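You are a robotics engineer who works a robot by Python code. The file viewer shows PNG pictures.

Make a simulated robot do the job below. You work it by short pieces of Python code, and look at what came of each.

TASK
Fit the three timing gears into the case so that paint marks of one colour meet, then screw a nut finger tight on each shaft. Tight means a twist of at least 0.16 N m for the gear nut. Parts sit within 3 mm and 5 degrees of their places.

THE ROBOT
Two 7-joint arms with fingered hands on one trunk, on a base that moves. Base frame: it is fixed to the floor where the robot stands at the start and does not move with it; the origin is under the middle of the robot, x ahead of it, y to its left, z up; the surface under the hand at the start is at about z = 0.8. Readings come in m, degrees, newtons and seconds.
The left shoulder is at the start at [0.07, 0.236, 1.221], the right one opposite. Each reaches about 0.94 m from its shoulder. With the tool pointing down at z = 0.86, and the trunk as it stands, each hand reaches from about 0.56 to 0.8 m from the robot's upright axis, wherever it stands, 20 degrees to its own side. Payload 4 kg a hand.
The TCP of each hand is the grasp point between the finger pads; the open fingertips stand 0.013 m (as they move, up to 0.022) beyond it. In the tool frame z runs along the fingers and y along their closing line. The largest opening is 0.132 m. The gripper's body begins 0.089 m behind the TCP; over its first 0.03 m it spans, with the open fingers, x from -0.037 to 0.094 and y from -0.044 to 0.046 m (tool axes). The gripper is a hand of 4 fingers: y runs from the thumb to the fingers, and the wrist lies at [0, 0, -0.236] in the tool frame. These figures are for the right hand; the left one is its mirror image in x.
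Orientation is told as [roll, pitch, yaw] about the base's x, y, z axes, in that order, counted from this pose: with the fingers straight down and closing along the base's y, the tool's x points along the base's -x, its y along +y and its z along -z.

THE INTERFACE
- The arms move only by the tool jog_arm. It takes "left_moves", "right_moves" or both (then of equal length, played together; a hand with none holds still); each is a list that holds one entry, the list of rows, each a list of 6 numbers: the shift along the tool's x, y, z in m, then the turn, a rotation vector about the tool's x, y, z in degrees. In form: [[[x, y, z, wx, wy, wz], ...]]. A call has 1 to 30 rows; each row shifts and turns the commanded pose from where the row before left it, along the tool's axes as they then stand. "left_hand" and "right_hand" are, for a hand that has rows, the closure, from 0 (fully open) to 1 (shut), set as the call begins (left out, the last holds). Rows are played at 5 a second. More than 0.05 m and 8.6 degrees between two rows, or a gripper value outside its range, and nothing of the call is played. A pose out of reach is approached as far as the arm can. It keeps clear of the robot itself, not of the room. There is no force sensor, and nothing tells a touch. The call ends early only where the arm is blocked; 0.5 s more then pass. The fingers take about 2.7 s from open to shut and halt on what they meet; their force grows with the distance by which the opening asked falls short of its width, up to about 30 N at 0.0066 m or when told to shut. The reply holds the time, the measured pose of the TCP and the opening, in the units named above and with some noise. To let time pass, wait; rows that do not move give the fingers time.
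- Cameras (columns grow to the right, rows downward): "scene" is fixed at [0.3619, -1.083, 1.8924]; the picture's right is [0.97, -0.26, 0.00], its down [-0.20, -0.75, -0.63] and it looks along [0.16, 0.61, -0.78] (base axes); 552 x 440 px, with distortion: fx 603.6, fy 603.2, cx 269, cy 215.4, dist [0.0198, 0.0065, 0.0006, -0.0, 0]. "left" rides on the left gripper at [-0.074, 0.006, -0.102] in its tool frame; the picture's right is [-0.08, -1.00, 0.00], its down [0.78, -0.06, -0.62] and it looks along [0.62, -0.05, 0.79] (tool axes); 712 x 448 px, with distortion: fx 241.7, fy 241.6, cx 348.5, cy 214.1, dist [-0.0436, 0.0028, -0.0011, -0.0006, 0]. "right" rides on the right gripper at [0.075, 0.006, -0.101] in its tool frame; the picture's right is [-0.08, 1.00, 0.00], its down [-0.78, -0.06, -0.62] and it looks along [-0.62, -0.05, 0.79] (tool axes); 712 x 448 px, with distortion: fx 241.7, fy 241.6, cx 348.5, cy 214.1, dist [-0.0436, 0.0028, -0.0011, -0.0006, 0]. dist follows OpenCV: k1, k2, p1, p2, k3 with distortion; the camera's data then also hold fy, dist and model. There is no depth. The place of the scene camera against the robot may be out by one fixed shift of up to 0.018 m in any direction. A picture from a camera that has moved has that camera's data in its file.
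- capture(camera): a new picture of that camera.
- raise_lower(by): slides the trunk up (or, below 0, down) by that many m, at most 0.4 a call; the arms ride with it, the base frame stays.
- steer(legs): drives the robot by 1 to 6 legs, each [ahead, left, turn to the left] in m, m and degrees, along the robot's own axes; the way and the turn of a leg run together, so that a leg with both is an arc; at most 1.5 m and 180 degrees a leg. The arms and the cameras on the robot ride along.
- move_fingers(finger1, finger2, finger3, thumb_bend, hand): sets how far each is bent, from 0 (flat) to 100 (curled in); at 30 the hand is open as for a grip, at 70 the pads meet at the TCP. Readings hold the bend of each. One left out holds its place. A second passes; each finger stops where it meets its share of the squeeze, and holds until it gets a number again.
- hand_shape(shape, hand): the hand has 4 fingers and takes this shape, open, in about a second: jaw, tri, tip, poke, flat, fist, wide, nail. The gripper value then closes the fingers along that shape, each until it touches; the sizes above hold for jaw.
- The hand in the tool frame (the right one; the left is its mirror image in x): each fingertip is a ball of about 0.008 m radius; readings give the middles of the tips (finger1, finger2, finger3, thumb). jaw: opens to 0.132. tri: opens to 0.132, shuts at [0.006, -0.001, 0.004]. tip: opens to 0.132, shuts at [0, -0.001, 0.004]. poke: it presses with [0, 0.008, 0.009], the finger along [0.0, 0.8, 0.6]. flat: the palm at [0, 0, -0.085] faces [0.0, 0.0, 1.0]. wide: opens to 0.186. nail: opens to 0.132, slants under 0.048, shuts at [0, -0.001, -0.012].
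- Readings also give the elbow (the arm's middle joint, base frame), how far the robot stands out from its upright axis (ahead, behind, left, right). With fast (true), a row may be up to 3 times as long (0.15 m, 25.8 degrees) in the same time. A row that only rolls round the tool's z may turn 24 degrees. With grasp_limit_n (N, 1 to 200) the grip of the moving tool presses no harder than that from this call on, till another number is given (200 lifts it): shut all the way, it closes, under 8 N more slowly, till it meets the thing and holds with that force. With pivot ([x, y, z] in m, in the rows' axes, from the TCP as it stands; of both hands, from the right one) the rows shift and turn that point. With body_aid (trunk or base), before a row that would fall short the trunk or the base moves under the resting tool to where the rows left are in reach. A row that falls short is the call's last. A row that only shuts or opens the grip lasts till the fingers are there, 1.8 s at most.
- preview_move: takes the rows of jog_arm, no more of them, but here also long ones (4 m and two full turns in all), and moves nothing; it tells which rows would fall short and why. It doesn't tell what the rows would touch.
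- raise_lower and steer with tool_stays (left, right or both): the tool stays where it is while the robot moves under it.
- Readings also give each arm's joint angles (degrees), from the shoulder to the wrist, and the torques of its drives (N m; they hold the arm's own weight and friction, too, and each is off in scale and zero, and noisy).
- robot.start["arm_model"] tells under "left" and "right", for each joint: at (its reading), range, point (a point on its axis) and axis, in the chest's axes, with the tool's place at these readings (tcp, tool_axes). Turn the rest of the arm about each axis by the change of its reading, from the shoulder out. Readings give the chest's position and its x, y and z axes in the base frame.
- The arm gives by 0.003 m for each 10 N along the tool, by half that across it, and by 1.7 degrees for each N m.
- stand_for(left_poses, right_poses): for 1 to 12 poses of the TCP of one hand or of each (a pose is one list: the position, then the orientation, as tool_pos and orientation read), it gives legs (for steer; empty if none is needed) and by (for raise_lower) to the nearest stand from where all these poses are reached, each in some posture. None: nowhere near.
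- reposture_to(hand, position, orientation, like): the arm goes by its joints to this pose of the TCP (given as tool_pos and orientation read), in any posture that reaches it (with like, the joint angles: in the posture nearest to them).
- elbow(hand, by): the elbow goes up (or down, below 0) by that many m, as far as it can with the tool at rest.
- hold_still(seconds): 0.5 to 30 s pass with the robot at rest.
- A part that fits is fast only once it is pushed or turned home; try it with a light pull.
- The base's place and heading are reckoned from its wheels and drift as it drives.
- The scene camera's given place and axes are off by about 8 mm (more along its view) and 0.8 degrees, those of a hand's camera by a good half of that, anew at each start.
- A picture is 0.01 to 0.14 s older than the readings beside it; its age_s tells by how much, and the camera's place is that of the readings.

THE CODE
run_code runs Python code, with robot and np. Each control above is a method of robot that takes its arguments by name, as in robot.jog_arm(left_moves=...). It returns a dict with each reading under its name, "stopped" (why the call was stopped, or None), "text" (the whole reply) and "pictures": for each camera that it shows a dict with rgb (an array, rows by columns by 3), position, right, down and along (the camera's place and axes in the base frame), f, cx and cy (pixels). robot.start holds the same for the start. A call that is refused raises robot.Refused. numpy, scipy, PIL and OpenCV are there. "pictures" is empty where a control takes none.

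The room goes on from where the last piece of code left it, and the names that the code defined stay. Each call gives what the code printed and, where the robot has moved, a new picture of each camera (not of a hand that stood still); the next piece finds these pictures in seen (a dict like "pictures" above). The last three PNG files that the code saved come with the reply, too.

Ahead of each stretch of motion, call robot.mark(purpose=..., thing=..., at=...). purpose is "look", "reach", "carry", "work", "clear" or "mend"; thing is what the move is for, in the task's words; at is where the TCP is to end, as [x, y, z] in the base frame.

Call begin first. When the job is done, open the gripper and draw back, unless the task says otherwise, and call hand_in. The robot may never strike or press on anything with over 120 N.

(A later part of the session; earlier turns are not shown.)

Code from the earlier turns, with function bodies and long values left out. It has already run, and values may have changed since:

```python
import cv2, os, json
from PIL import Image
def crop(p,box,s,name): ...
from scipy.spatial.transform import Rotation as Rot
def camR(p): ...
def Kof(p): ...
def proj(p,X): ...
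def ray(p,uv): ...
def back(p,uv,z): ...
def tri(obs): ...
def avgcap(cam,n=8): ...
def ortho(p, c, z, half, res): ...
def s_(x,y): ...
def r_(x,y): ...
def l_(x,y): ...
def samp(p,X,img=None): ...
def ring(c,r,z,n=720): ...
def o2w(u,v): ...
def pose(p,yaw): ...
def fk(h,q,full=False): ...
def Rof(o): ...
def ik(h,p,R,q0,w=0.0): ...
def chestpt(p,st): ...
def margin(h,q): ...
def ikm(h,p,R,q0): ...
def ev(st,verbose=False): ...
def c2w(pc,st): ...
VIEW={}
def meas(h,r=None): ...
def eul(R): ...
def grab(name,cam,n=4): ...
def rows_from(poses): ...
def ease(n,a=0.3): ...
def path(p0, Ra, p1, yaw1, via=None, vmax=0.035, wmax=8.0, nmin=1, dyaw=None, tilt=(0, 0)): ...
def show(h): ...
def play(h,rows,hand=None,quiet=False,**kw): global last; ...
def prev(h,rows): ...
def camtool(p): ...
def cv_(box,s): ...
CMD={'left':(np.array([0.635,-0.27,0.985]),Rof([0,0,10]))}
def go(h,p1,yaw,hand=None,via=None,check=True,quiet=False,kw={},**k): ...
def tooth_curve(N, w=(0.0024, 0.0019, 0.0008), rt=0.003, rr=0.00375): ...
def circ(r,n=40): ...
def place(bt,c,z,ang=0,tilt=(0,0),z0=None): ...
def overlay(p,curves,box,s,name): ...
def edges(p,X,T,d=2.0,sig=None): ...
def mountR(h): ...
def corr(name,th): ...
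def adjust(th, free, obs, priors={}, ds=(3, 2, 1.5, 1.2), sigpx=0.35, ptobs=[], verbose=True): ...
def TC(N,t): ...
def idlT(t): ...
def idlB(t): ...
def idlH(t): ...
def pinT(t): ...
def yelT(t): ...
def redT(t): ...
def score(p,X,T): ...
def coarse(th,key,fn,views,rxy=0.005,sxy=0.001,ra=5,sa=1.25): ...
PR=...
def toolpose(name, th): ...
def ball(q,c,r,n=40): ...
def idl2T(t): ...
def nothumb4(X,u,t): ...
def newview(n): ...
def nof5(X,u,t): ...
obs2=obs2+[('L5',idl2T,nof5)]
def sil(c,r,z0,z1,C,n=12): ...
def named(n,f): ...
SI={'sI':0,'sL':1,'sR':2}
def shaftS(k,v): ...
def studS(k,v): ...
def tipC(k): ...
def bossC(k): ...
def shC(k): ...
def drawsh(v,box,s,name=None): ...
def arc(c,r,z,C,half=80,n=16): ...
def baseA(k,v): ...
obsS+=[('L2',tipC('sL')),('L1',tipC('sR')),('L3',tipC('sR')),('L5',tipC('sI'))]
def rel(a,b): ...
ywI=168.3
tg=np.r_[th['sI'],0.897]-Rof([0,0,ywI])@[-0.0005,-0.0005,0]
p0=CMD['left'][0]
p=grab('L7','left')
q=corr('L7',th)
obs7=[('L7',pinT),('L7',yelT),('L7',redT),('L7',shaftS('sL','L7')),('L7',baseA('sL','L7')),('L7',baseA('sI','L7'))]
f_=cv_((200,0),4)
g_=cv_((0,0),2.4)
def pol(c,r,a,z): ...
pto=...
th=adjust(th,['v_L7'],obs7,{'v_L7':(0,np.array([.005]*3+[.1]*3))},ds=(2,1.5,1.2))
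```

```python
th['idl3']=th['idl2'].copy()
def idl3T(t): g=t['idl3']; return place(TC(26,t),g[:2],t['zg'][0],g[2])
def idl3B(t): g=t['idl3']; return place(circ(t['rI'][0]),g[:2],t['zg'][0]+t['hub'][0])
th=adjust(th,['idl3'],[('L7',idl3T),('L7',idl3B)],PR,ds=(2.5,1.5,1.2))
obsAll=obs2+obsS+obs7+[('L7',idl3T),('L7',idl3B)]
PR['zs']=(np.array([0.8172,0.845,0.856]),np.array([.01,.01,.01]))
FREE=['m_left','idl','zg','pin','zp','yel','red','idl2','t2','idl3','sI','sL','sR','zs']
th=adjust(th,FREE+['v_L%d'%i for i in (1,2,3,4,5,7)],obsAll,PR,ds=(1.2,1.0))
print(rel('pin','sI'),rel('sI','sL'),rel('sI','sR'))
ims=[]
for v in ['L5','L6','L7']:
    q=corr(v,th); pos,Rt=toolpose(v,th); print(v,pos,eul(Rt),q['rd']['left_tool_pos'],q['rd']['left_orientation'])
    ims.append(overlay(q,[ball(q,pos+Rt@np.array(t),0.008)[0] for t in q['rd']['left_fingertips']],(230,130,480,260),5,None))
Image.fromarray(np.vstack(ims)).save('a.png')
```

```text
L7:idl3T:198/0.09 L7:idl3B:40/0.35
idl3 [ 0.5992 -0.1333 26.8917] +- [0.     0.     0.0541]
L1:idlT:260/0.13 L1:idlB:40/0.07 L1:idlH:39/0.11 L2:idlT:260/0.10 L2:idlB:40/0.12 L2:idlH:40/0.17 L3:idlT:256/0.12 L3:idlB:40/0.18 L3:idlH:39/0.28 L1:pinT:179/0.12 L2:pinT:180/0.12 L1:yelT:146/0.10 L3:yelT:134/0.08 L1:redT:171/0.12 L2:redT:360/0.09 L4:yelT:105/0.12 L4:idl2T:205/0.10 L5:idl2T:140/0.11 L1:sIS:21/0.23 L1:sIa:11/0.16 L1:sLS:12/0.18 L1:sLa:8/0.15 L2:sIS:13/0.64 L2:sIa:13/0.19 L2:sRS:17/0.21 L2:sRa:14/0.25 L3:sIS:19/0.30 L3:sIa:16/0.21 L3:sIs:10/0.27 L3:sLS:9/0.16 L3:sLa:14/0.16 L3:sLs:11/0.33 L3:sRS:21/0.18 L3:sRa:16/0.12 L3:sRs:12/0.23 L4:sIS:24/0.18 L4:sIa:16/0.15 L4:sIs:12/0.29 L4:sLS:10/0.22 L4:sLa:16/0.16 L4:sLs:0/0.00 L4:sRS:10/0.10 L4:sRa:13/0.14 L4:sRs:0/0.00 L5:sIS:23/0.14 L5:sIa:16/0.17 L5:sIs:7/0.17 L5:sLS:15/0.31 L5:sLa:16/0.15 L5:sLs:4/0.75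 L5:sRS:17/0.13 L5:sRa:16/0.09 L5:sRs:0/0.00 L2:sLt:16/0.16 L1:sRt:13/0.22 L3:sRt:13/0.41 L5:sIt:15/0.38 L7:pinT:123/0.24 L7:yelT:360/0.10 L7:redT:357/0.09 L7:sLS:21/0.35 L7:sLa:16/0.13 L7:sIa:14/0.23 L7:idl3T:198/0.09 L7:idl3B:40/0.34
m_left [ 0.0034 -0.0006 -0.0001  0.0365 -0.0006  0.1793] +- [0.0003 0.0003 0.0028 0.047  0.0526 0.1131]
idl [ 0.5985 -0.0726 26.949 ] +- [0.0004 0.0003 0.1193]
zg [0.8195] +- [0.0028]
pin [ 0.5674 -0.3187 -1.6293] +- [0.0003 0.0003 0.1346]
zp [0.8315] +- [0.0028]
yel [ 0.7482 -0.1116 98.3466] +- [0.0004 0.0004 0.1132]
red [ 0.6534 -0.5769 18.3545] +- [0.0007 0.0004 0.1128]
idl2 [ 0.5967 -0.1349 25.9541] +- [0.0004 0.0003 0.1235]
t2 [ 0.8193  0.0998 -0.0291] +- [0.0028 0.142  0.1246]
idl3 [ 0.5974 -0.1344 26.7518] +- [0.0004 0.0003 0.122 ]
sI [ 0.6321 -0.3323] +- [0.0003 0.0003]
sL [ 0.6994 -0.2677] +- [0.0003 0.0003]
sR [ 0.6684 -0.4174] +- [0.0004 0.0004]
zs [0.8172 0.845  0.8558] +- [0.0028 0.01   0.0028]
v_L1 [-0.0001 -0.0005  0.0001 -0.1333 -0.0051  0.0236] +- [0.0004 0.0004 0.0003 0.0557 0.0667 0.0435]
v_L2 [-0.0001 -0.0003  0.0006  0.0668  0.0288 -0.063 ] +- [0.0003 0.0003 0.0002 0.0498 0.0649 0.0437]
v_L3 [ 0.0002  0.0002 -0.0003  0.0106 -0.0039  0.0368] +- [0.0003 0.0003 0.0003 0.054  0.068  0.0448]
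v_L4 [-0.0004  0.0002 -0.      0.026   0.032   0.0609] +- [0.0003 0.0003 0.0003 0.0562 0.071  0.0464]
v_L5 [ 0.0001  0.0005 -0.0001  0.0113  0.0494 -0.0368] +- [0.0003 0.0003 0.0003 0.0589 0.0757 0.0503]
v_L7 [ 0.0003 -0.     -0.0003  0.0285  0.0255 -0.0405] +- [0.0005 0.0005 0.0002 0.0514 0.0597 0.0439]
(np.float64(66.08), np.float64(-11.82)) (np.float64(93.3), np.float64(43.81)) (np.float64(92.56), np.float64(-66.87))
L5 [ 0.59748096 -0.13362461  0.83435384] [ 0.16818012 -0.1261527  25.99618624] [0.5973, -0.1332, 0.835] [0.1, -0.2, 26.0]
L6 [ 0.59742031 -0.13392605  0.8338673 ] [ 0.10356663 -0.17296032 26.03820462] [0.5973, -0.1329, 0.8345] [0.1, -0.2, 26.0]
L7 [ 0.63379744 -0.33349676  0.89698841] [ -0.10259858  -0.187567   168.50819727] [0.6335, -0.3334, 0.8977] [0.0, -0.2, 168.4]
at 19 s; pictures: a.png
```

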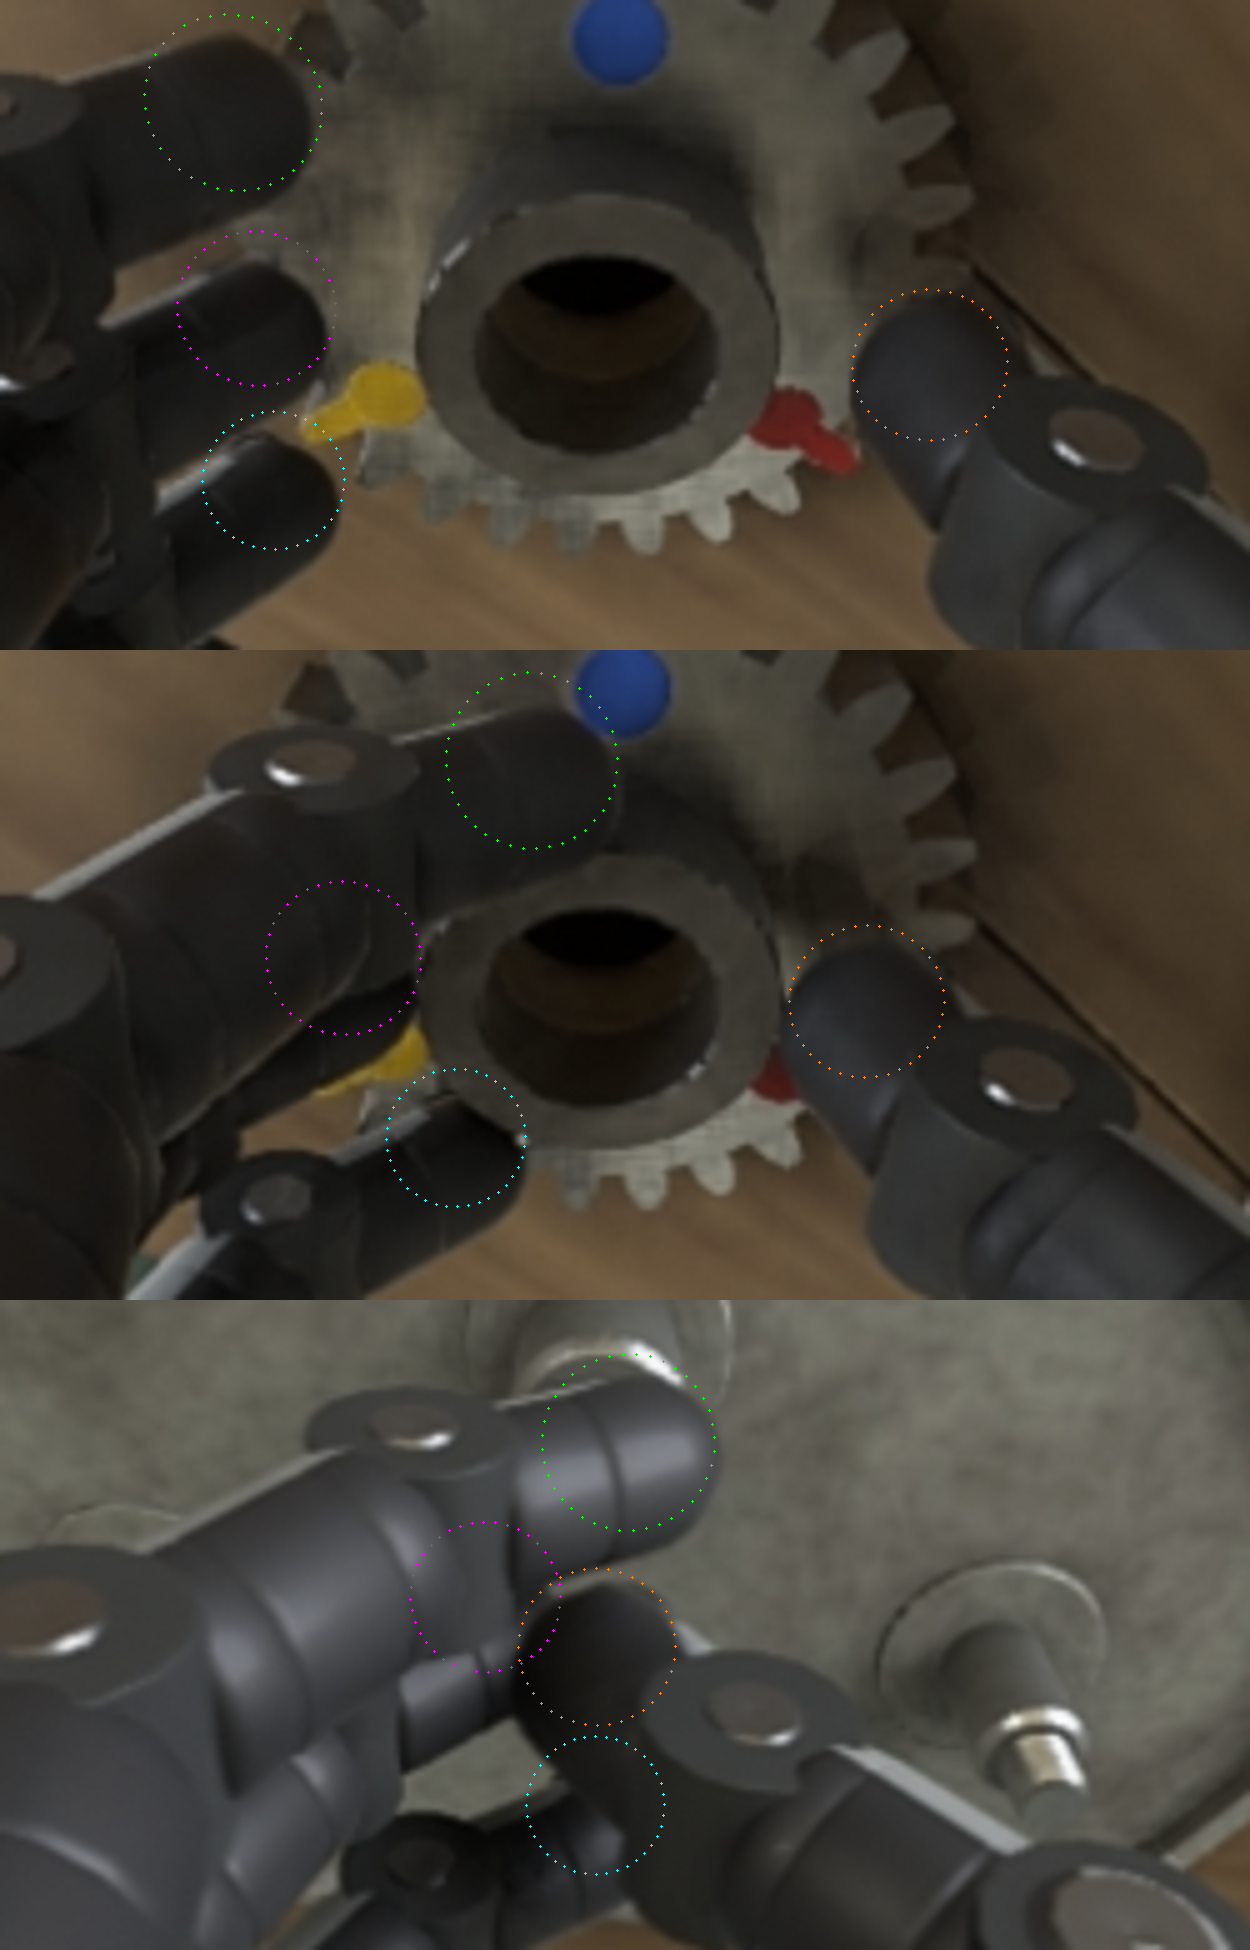

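```python
dz=0.0045
th['m_left'][2]+=dz
for k in ['zg','zp','zs']: th[k]=th[k]-dz
th['t2'][0]-=dz
PR['m_left']=(np.array([0,0,0.0045,0,0,0]),np.array([.003,.003,.0003,.3,.3,.3])); PR['zs']=(th['zs'].copy(),0.01)
th=adjust(th,FREE+['v_L%d'%i for i in (1,2,3,4,5,7)],obsAll,PR,ds=(1.0,),verbose=False)
for k in FREE: print(k,th[k].round(4))
ims=[]
for v in ['L2','L5','L7']:
    q=corr(v,th); pos,Rt=toolpose(v,th)
    ims.append(overlay(q,[ball(q,pos+Rt@np.array(t),0.008)[0] for t in q['rd']['left_fingertips']],(200,125,490,255),4.5,None))
Image.fromarray(np.vstack(ims)).save('a.png')
```

```text
m_left [ 0.0034 -0.0006  0.0045  0.0355 -0.0008  0.1814]
idl [ 0.5985 -0.0726 26.9471]
zg [0.8148]
pin [ 0.5674 -0.3187 -1.6315]
zp [0.8269]
yel [ 0.7482 -0.1116 98.3443]
red [ 0.6534 -0.5769 18.3528]
idl2 [ 0.5967 -0.1349 25.9523]
t2 [ 0.8147  0.1011 -0.0272]
idl3 [ 0.5974 -0.1344 26.7494]
sI [ 0.6321 -0.3323]
sL [ 0.6994 -0.2677]
sR [ 0.6684 -0.4174]
zs [0.8126 0.8405 0.8513]
at 19 s; pictures: a.png
```

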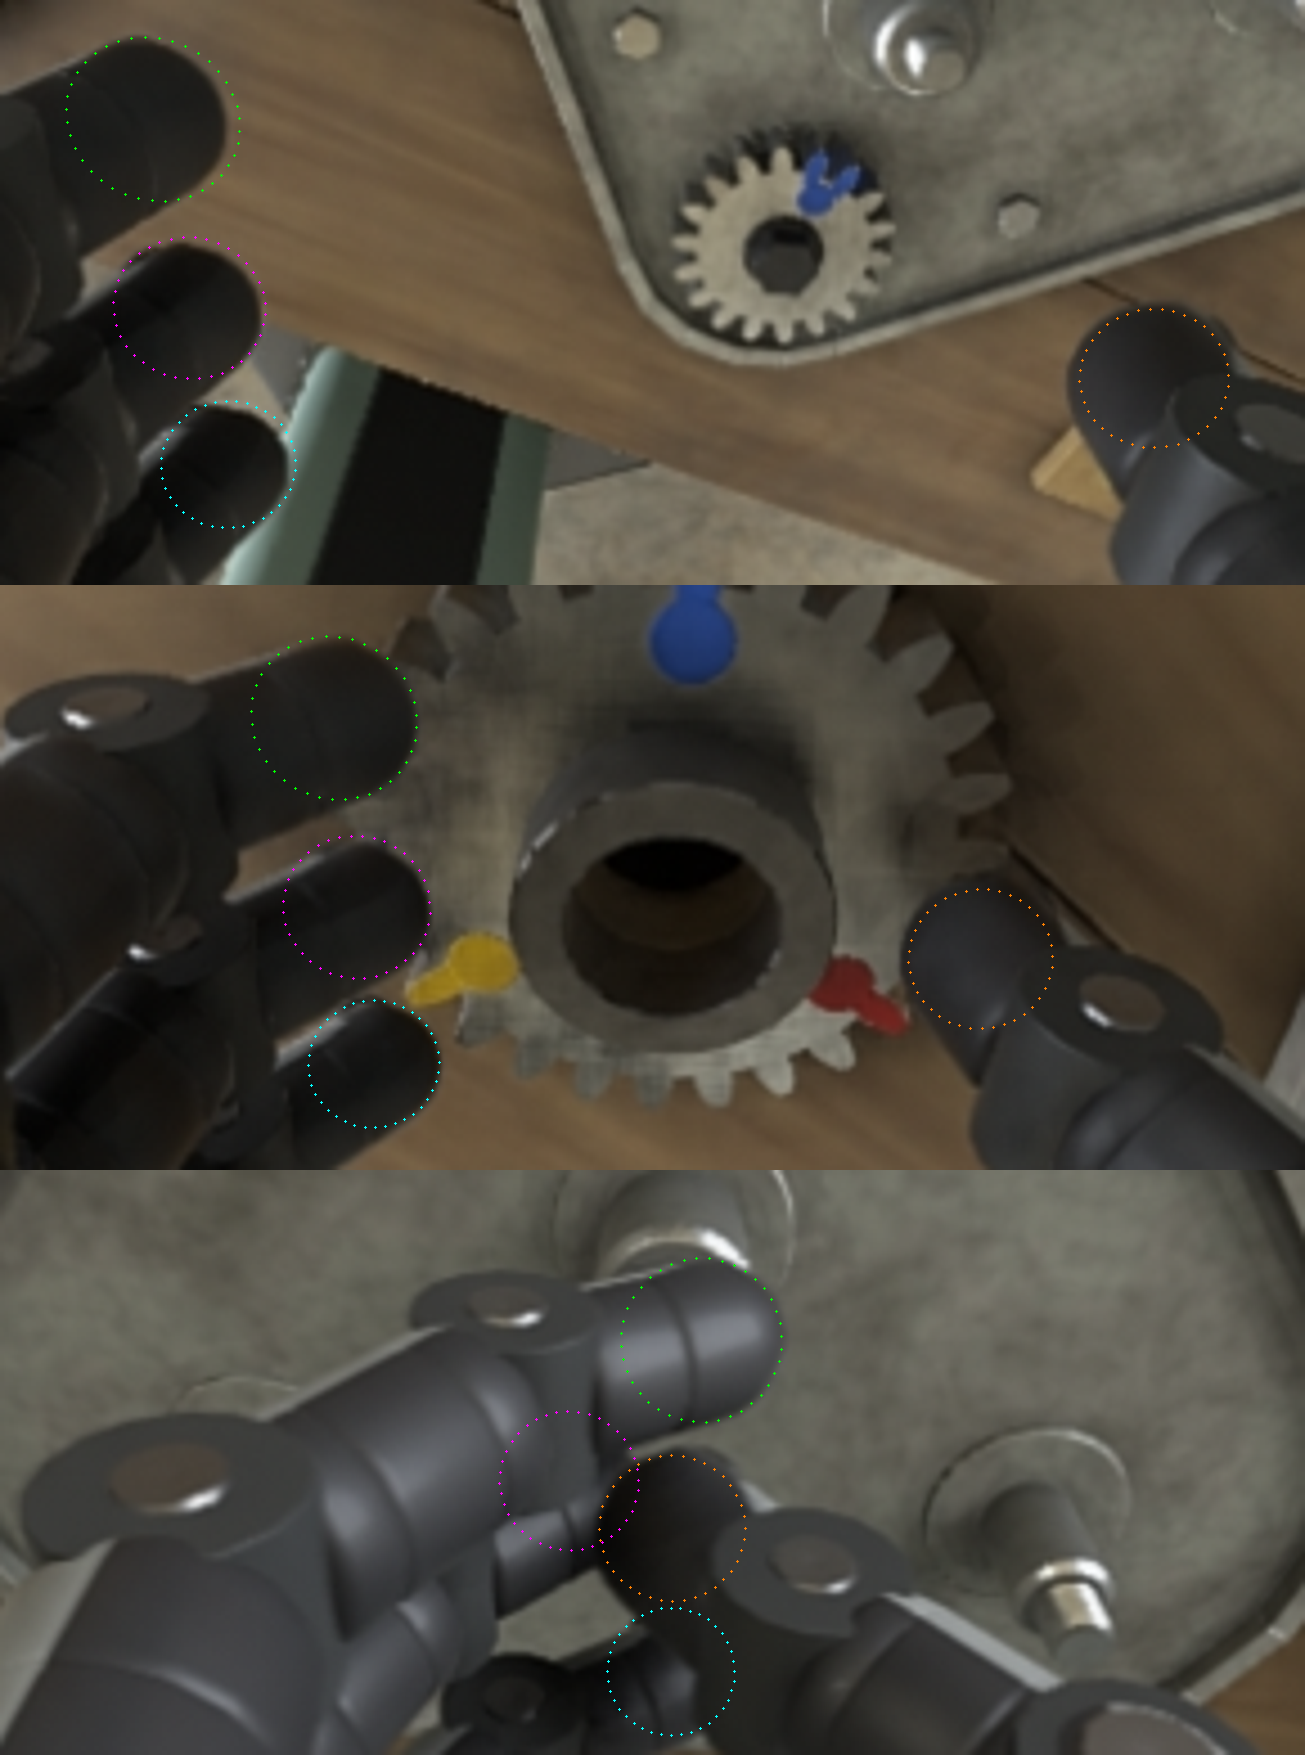

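```python
OFF={'left':np.array([-0.0008,-0.0010,0.0004])}
yw=26.75
tg=np.r_[th['idl3'][:2],0.8288]+Rof([0,0,yw])@[0,0.0008,0]
p0=CMD['left'][0]
robot.mark(purpose='mend',thing='idler timing gear',at=[float(x) for x in tg])
tc=tg-OFF['left']
go('left',tc,yw,hand=0.58,via=[(p0+tc)/2+[0,0,0.04],tc+[0,0,0.075],tc+[0,0,0.06]],wmax=8.4,check=True)
p=grab('L8','left'); newview('L8')
th['idl4']=th['idl3'].copy()
def idl4T(t): g=t['idl4']; return place(TC(26,t),g[:2],t['zg'][0],g[2])
th=adjust(th,['v_L8'],[('L8',idl4T,nof5),('L8',shaftS('sI','L8')),('L8',baseA('sI','L8')),('L8',baseA('sL','L8'))],PR,ds=(2.5,1.5,1.0))
pos,Rt=toolpose('L8',th); print(pos,'gear face in tool',Rt.T@(np.r_[th['idl4'][:2],th['zg'][0]]-pos))
overlay(corr('L8',th),[idl4T(th)[0]],(200,80,520,320),4,'a.png')
```

```text
t=24.2 stop=None pos=[0.5987, -0.1344, 0.8289] ori=[0.2, 0.1, 26.8] w=0.0548 bend=[53.0, 53.0, 53.0, 53.0]
   q=[104.0, 37.5, -123.7, 119.2, -62.9, -1.9, -62.1] tau=[17.43, -1.23, 5.74, 0.34, 0.22, -0.21, 0.32]
   tips=[[-0.0233, 0.0342, 0.004], [0.0, 0.0359, 0.0049], [0.0228, 0.0353, 0.0058], [-0.0001, -0.0376, 0.0036]] chest=[0.1342, -0.2194, 1.2205]
rows 22
L8:idl4T:135/0.16 L8:sIS:24/0.23 L8:sIa:16/0.14 L8:sLa:16/0.14
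v_L8 [ 0.0011  0.0004 -0.0002  0.0361  0.0109  0.0351] +- [0.0002 0.0001 0.0002 0.0575 0.0637 0.0301]
[ 0.59761566 -0.13379167  0.82858518] gear face in tool [ 0.00046105 -0.00052938  0.01373479]
at 24 s; pictures: scene, left, a.png
```

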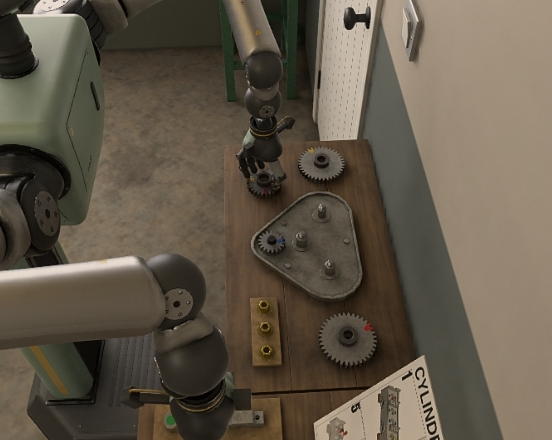

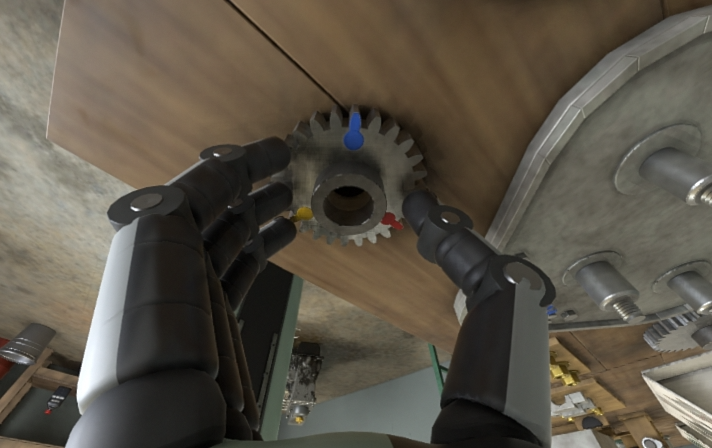

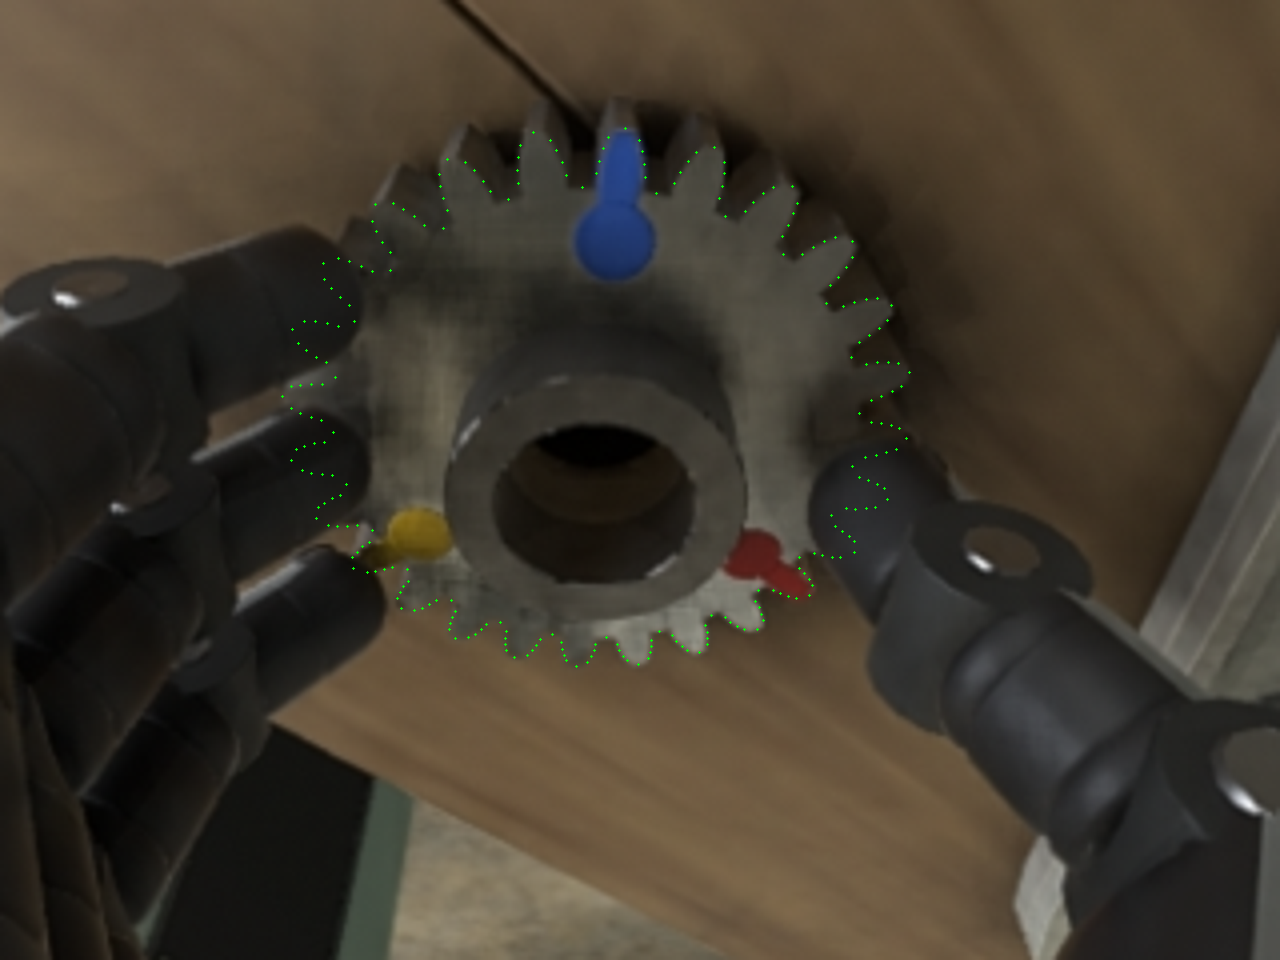

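```python
play('left',[[0]*6]*4,hand=1.0)
robot.mark(purpose='carry',thing='idler timing gear',at=[0.632,-0.332,0.841])
go('left',CMD['left'][0]+[0,0,0.03],yw,vmax=0.012)
p=grab('L9','left'); crop(p,(200,80,520,320),4,'a.png')
```

```text
t=26.3 stop=None pos=[0.5983, -0.1344, 0.8292] ori=[0.2, 0.1, 26.9] w=0.0231 bend=[69.0, 59.0, 68.0, 59.0]
   q=[104.1, 37.5, -123.7, 119.2, -62.9, -1.9, -62.0] tau=[17.2, -1.04, 6.31, 0.17, 0.38, -0.26, 0.27]
   tips=[[-0.0224, 0.0103, 0.006], [-0.0003, 0.026, 0.007], [0.023, 0.011, 0.0062], [0.0005, -0.0278, 0.0043]] chest=[0.1339, -0.2195, 1.2205]
t=27.6 stop=None pos=[0.5968, -0.1335, 0.8599] ori=[0.2, 0.1, 26.9] w=0.022 bend=[72.0, 59.0, 70.0, 60.0]
   q=[107.5, 38.6, -121.7, 121.5, -65.7, 1.4, -60.5] tau=[18.11, -2.05, 7.18, -0.9, 0.11, -0.15, 0.25]
   tips=[[-0.0232, 0.005, 0.0041], [-0.0001, 0.0244, 0.0068], [0.0226, 0.0085, 0.0054], [0.0002, -0.0238, 0.003]] chest=[0.1345, -0.2196, 1.2204]
rows 4
at 28 s; pictures: scene, left, a.png
```

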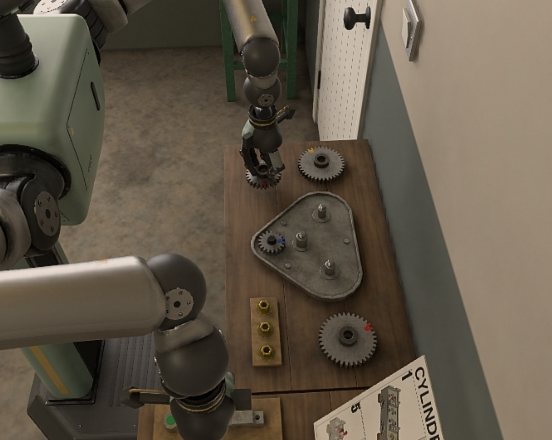

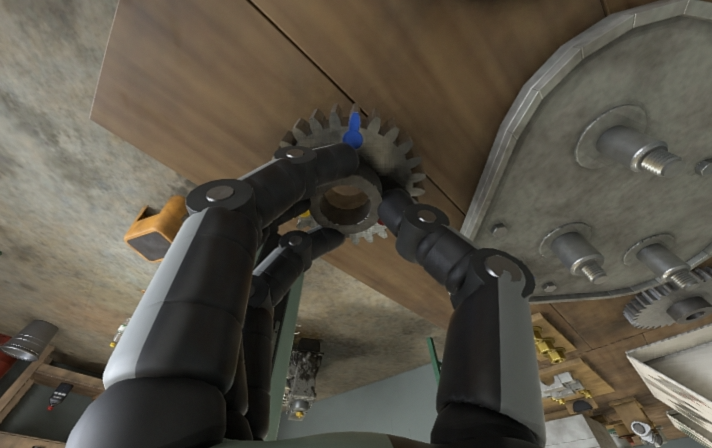

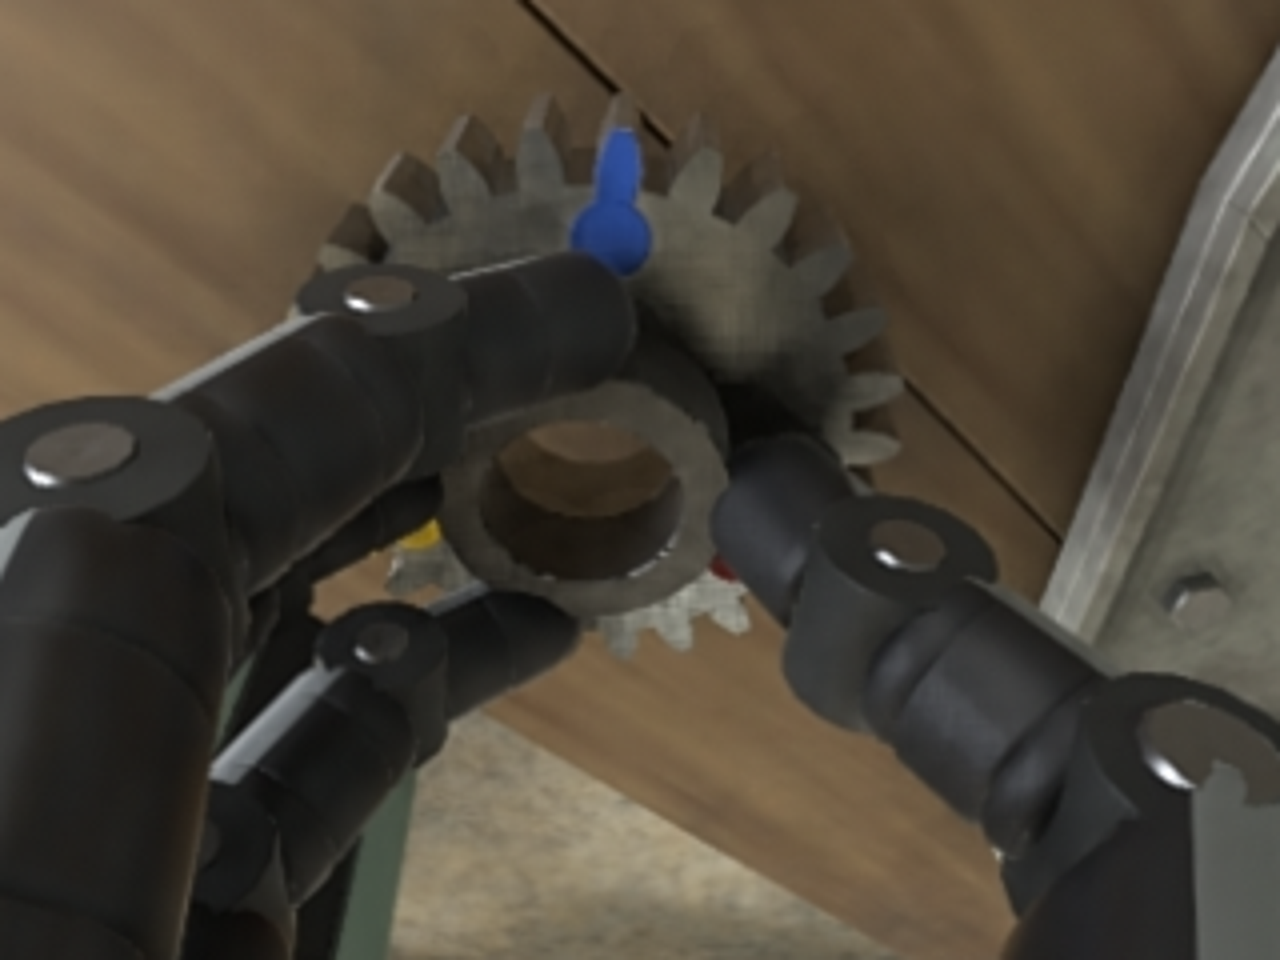

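```python
def polymask(*polys):
    from matplotlib.path import Path
    Ps=[Path(p) for p in polys]
    return lambda X,u,t: ~np.any([P_.contains_points(u) for P_ in Ps],axis=0)
def polymask(*polys):
    M=np.ones((448,712),np.uint8)
    for pl in polys: cv2.fillPoly(M,[np.round(pl).astype(np.int32)],0)
    return lambda X,u,t: M[np.clip(u[:,1].round().astype(int),0,447),np.clip(u[:,0].round().astype(int),0,711)]>0
GRIPL=[[(200,175),(272,143),(345,139),(362,155),(358,176),(315,190),(312,215),(349,232),(346,245),(300,275),(200,275)],[(375,200),(398,185),(415,195),(450,205),(520,260),(420,280),(390,240),(376,220)]]
def heldfit(v,N,rb,ang0,mask,key='held',init=None,ds=(3,2,1.5,1.0),rh=0.0188,verbose=True,tiltsd=10):
    global th
    pos,Rt=toolpose(v,th)
    th[key]=np.r_[pos+Rt@(np.array([0,0,0.0137]) if init is None else init[0]),ang0,(0,0) if init is None else init[1]]
    T_=named('T',lambda t:place(TC(N,t),t[key][:2],t[key][2],t[key][3],t[key][4:]))
    B_=named('B',lambda t:place(circ(rb),t[key][:2],t[key][2]+0.0139,0,t[key][4:],t[key][2]))
    H_=named('H',lambda t:place(circ(rh),t[key][:2],t[key][2]+0.0139,0,t[key][4:],t[key][2]))
    th=adjust(th,[key],[(v,T_,mask),(v,B_,mask),(v,H_,mask)],{key:(th[key].copy(),np.array([.01,.01,.01,10,tiltsd,tiltsd]))},ds=ds,verbose=verbose)
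    g=th[key]; n=Rot.from_rotvec(np.radians([g[4],g[5],0])).apply([0,0,1.])
    print('face in tool',(Rt.T@(g[:3]-pos)).round(4),'up in tool',(Rt.T@n).round(4),'tilt deg',np.degrees(np.arccos(n[2])).round(2),'ang-yaw',round(g[3]-eul(Rt)[2],2))
    return [T_(th)[0],B_(th)[0],H_(th)[0]]
newview('L9'); mL=polymask(*GRIPL)
th=adjust(th,['v_L9'],[('L9',f(k,'L9')) for k in SI for f in (shaftS,baseA)]+[('L9',redT,lambda X,u,t:u[:,1]>305)],PR,ds=(2,1.5,1.0))
cs=heldfit('L9',26,0.0125,26.0,mL,init=(np.array([0,0.001,0.0137]),(0,0)))
overlay(corr('L9',th),cs,(250,80,470,270),6,'a.png')
```

```text
L9:sIS:22/0.18 L9:sIa:15/0.23 L9:sLS:12/0.24 L9:sLa:16/0.11 L9:sRS:23/0.11 L9:sRa:16/0.25 L9:redT:141/0.18
v_L9 [ 0.0004  0.0005 -0.     -0.0658  0.0218 -0.0121] +- [0.0002 0.0002 0.0003 0.0357 0.0785 0.0334]
L9:T:121/0.15 L9:B:39/0.37 L9:H:11/0.22
held [ 0.596  -0.1342  0.8451 25.2936 -1.6767 -2.3011] +- [0.0001 0.0001 0.0002 0.1037 0.2477 0.2437]
face in tool [0.0003 0.0008 0.0144] up in tool [ 0.0253  0.048  -0.9985] tilt deg 2.85 ang-yaw -1.6
at 28 s; pictures: a.png
```

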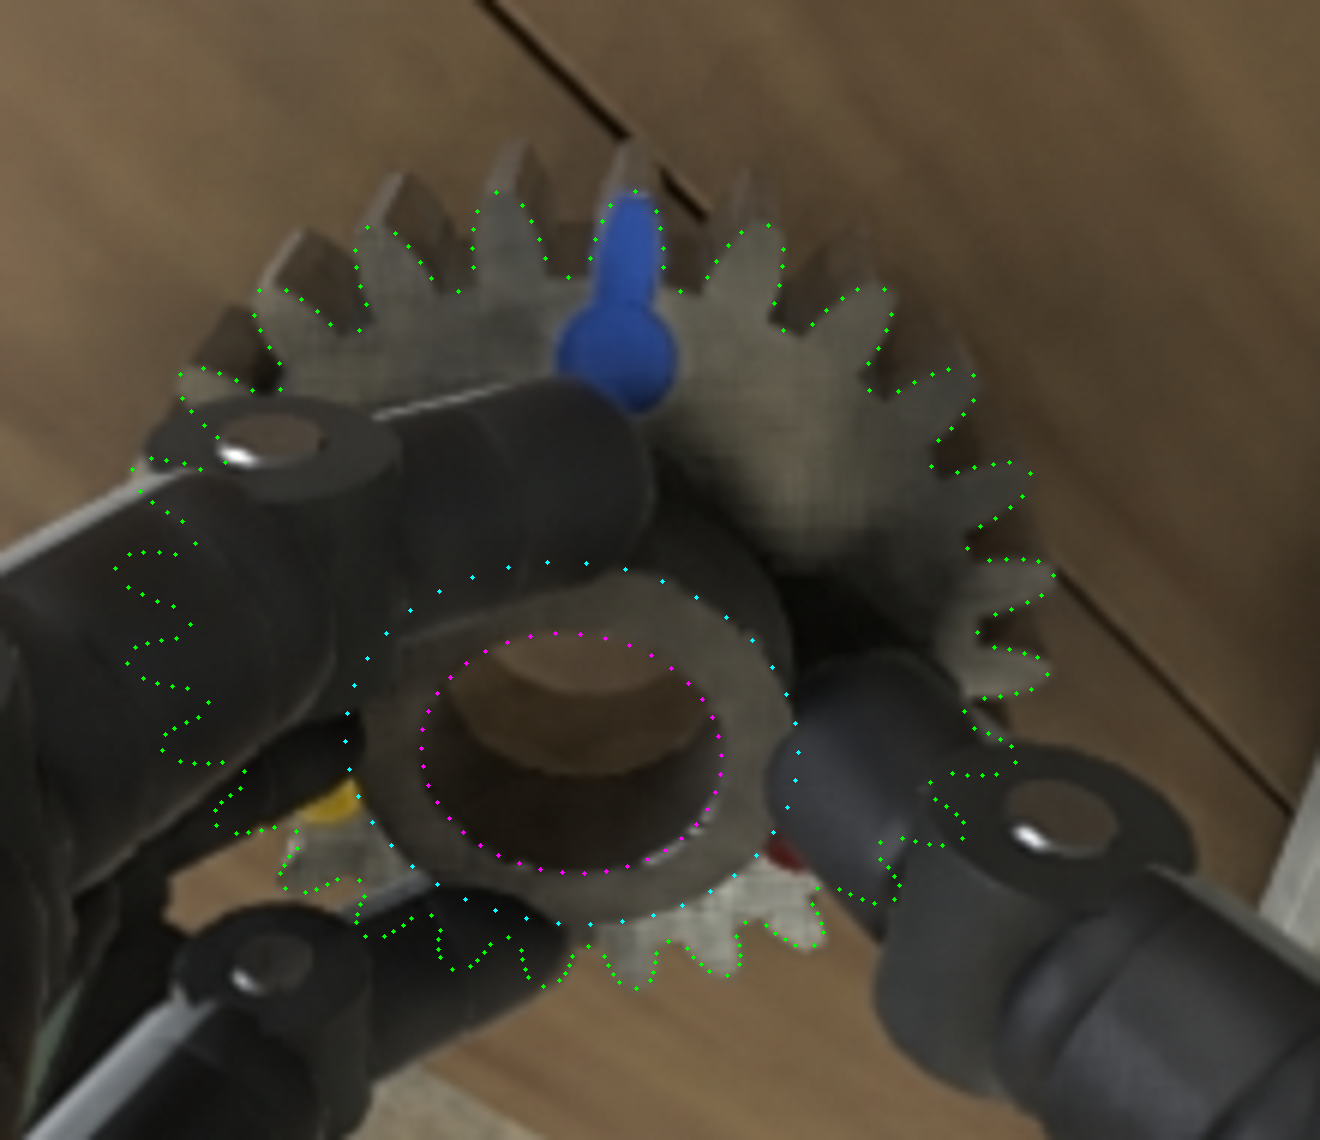

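```python
def gearR(g): return Rot.from_rotvec(np.radians([g[4],g[5],0])).as_matrix()@Rot.from_euler('z',g[3],degrees=True).as_matrix()
def tool_for(v,c,z,ang,key='held'):
    # tool pose that puts the held part's face centre at (c,z), level, at angle ang
    pos,Rt=toolpose(v,th); g=th[key]; D=Rot.from_euler('z',ang,degrees=True).as_matrix()@gearR(g).T
    return np.r_[c[:2],z]+D@(pos-g[:3]),D@Rt
def goR(h,p,R,**k):
    e=eul(R); return go(h,p,e[2],tilt=e[:2],**k)
pos,Rt=toolpose('L9',th); print('off',pos-CMD['left'][0],eul(Rt))
ANG=168.3
tp,tR=tool_for('L9',th['sI'],0.8515+0.015+0.010,ANG); print(tp,eul(tR))
p0=CMD['left'][0]; tc=tp-OFF['left']
goR('left',tc,tR,via=[p0+[0,0,0.045],p0+[0,-0.04,0.06],tc+[0,0,0.03]],wmax=8.2)
p=grab('L10','left'); newview('L10')
def vis(f): return f
th=adjust(th,['v_L10'],[('L10',pinT,lambda X,u,t:u[:,1]<100),('L10',yelT),('L10',redT)],PR,ds=(2,1.5,1.0))
cs=heldfit('L10',26,0.0125,ANG,mL,init=(np.array([0.0003,0.0008,0.0144]),(0,0)))
overlay(corr('L10',th),cs+[pinT(th)[0]],(250,0,470,270),5,'a.png')
```

```text
off [-0.00109916 -0.0020916   0.0010374 ] [ 0.21351579  0.15875238 26.89655235]
[ 0.63167219 -0.33071743  0.89080813] [  2.75037485   1.45185849 169.93857364]
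t=33.3 stop=None pos=[0.6323, -0.331, 0.8911] ori=[2.6, 1.5, 169.8] w=0.0215 bend=[71.0, 59.0, 71.0, 60.0]
   q=[101.6, 12.1, -108.0, 95.0, -70.7, 8.6, 86.1] tau=[22.85, 1.35, 8.54, -1.39, 0.36, -0.14, 0.21]
   tips=[[-0.023, 0.0062, 0.0045], [-0.0001, 0.0244, 0.0068], [0.0231, 0.0065, 0.0035], [0.0002, -0.0238, 0.003]] chest=[0.1341, -0.2193, 1.2185]
rows 23
L10:pinT:123/0.27 L10:yelT:359/0.10 L10:redT:355/0.11
v_L10 [ 0.0002 -0.0002  0.0001  0.0357 -0.0022 -0.0038] +- [0.0001 0.0001 0.0001 0.0117 0.0347 0.0092]
L10:T:111/0.21 L10:B:39/0.26 L10:H:12/0.53
held [  0.6337  -0.3327   0.8752 169.8682   0.4049  -2.4589] +- [0.0002 0.0001 0.0002 0.1468 0.348  0.3427]
face in tool [0.0009 0.0006 0.0151] up in tool [-0.0169  0.0588 -0.9981] tilt deg 2.49 ang-yaw 0.05
at 33 s; pictures: scene, left, a.png
```

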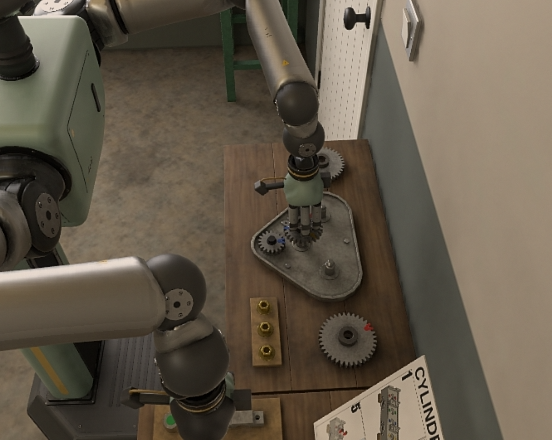

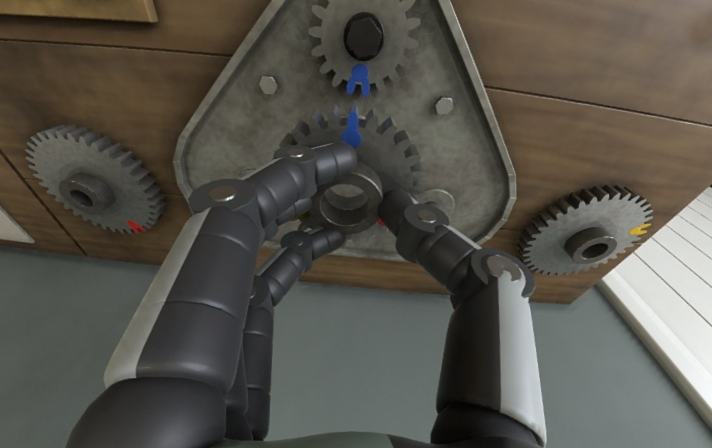

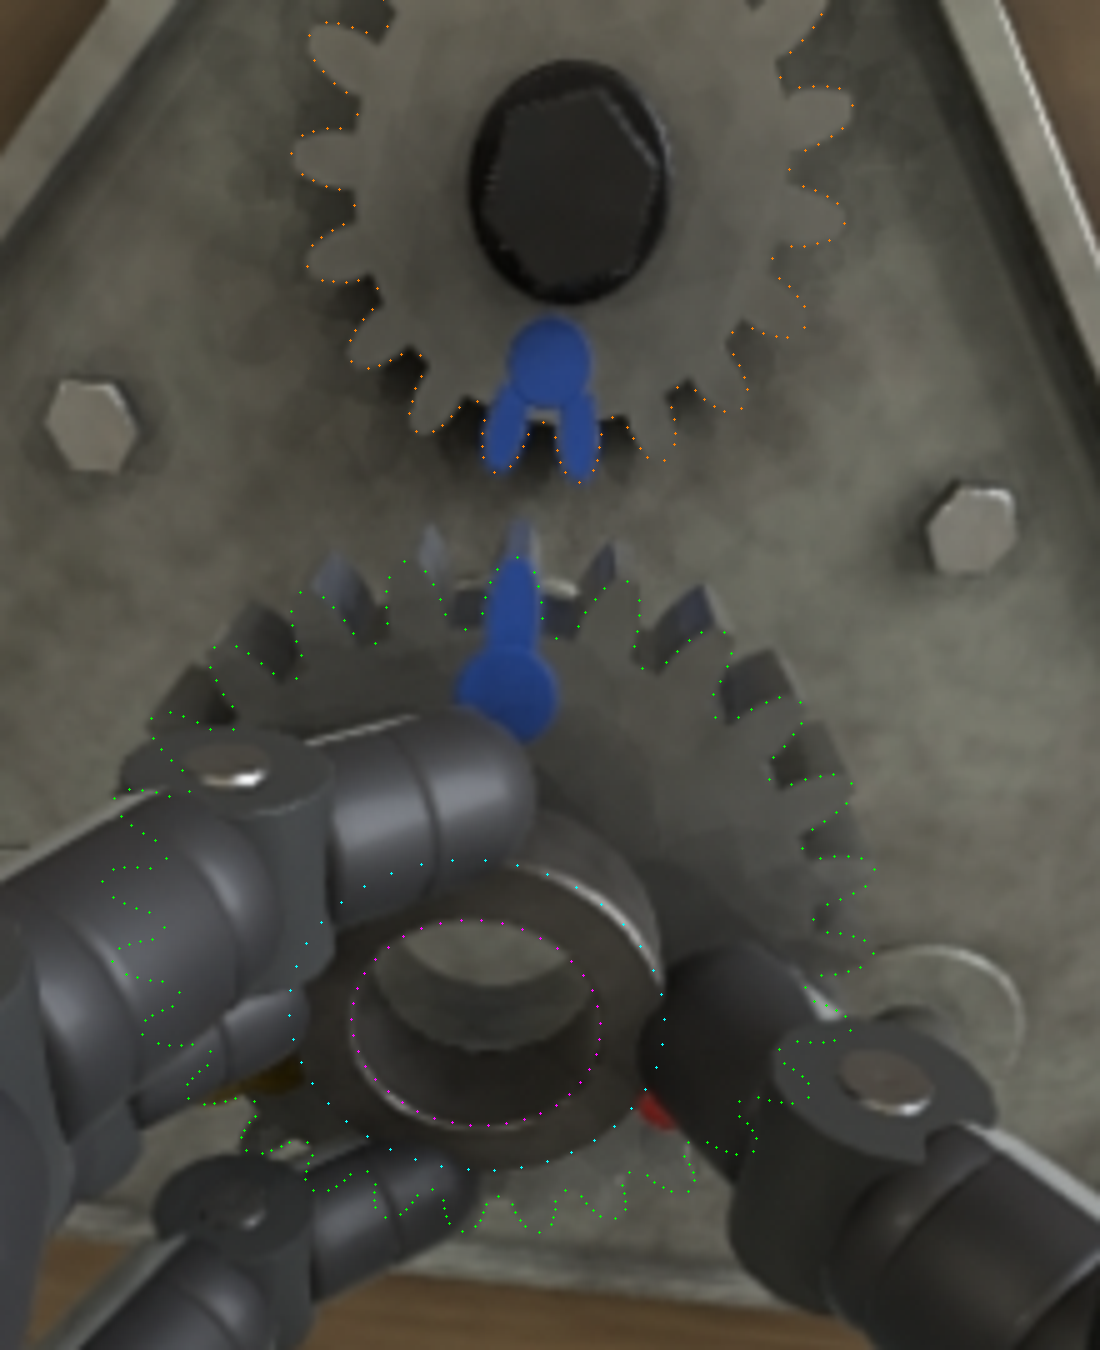

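```python
def farc(r,C,c,half=45,n=16):
    ph=np.arctan2(c[1]-C[1],c[0]-C[0]); e=np.exp(1j*(ph+np.radians(np.linspace(-half,half,n)))); return r*e,1j*e
def dotc(r0,a,r=0.0047,n=24):
    b,t=circ(r,n); return b+r0*np.exp(1j*np.radians(a)),t
def heldfit2(v,N,rb,mask,key='held',dots=[],ds=(2,1.5,1.0),rh=0.0188,verbose=True,bore=True):
    global th
    pos,Rt=toolpose(v,th); C=VIEW[v]['position']
    def mk(n,bt,dz,rot): return named(n,lambda t:place(bt,t[key][:2],t[key][2]+dz,t[key][3] if rot else 0,t[key][4:],t[key][2]))
    fs=[mk('T',TC(N,th),0,1),mk('B',circ(rb),0.0139,0),mk('H',circ(rh),0.0139,0)]+[mk('D',dotc(*d),0.0003,1) for d in dots]
    if bore: fs+=[mk('M',farc(rb,C,th[key],50),0,0)]
    if bore==1: fs+=[mk('U',farc(rb,C,th[key],35),-0.0148,0)]
    th=adjust(th,[key],[(v,f,mask) for f in fs],{key:(th[key].copy(),np.array([.01,.01,.01,10,10,10]))},ds=ds,verbose=verbose)
    g=th[key]; n=gearR(g)[:,2]
    print('face in tool',(Rt.T@(g[:3]-pos)).round(4),'up in tool',(Rt.T@n).round(4),'tilt deg',np.degrees(np.arccos(n[2])).round(2),'ang-yaw',round(g[3]-eul(Rt)[2],2))
    return [f(th)[0] for f in fs]
def bright(p,lo=20,hi=140):
    q=dict(p); q['rgb']=np.clip((p['rgb'].astype(float)-lo)*255/(hi-lo),0,255).astype(np.uint8); return q
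h10=th['held'].copy()
th['chk']=np.r_[th['idl4'][:2],th['zg'][0],th['idl4'][2],0,0]
cs=heldfit2('L8',26,0.0125,lambda X,u,t:nof5(X,u,t),key='chk',dots=[(0.0292,0)])
overlay(bright(corr('L8',th)),cs,(270,90,440,260),6,'b.png')
cs=heldfit2('L10',26,0.0125,mL,dots=[(0.0292,0)])
overlay(bright(corr('L10',th)),cs,(270,90,440,260),6,'a.png'); print(th['sI'])
```

```text
L8:T:136/0.16 L8:B:40/0.36 L8:H:38/0.30 L8:D:24/0.13 L8:M:16/0.10 L8:U:16/0.51
chk [ 0.5972 -0.1345  0.8145 26.6874 -0.2615 -0.0014] +- [0.0001 0.0001 0.0002 0.0736 0.2291 0.195 ]
face in tool [ 0.0007 -0.0005  0.0141] up in tool [ 0.0002  0.0091 -1.    ] tilt deg 0.26 ang-yaw -0.13
L10:T:113/0.23 L10:B:39/0.22 L10:H:11/0.36 L10:D:14/0.33 L10:M:16/0.10 L10:U:16/0.26
held [  0.6339  -0.3328   0.8751 169.8243   0.0361  -3.1399] +- [0.0002 0.0001 0.0002 0.1314 0.3099 0.2112]
face in tool [0.0011 0.0006 0.0152] up in tool [-0.0298  0.0546 -0.9981] tilt deg 3.14 ang-yaw 0.0
[ 0.63208006 -0.33226667]
at 33 s; pictures: b.png, a.png
```

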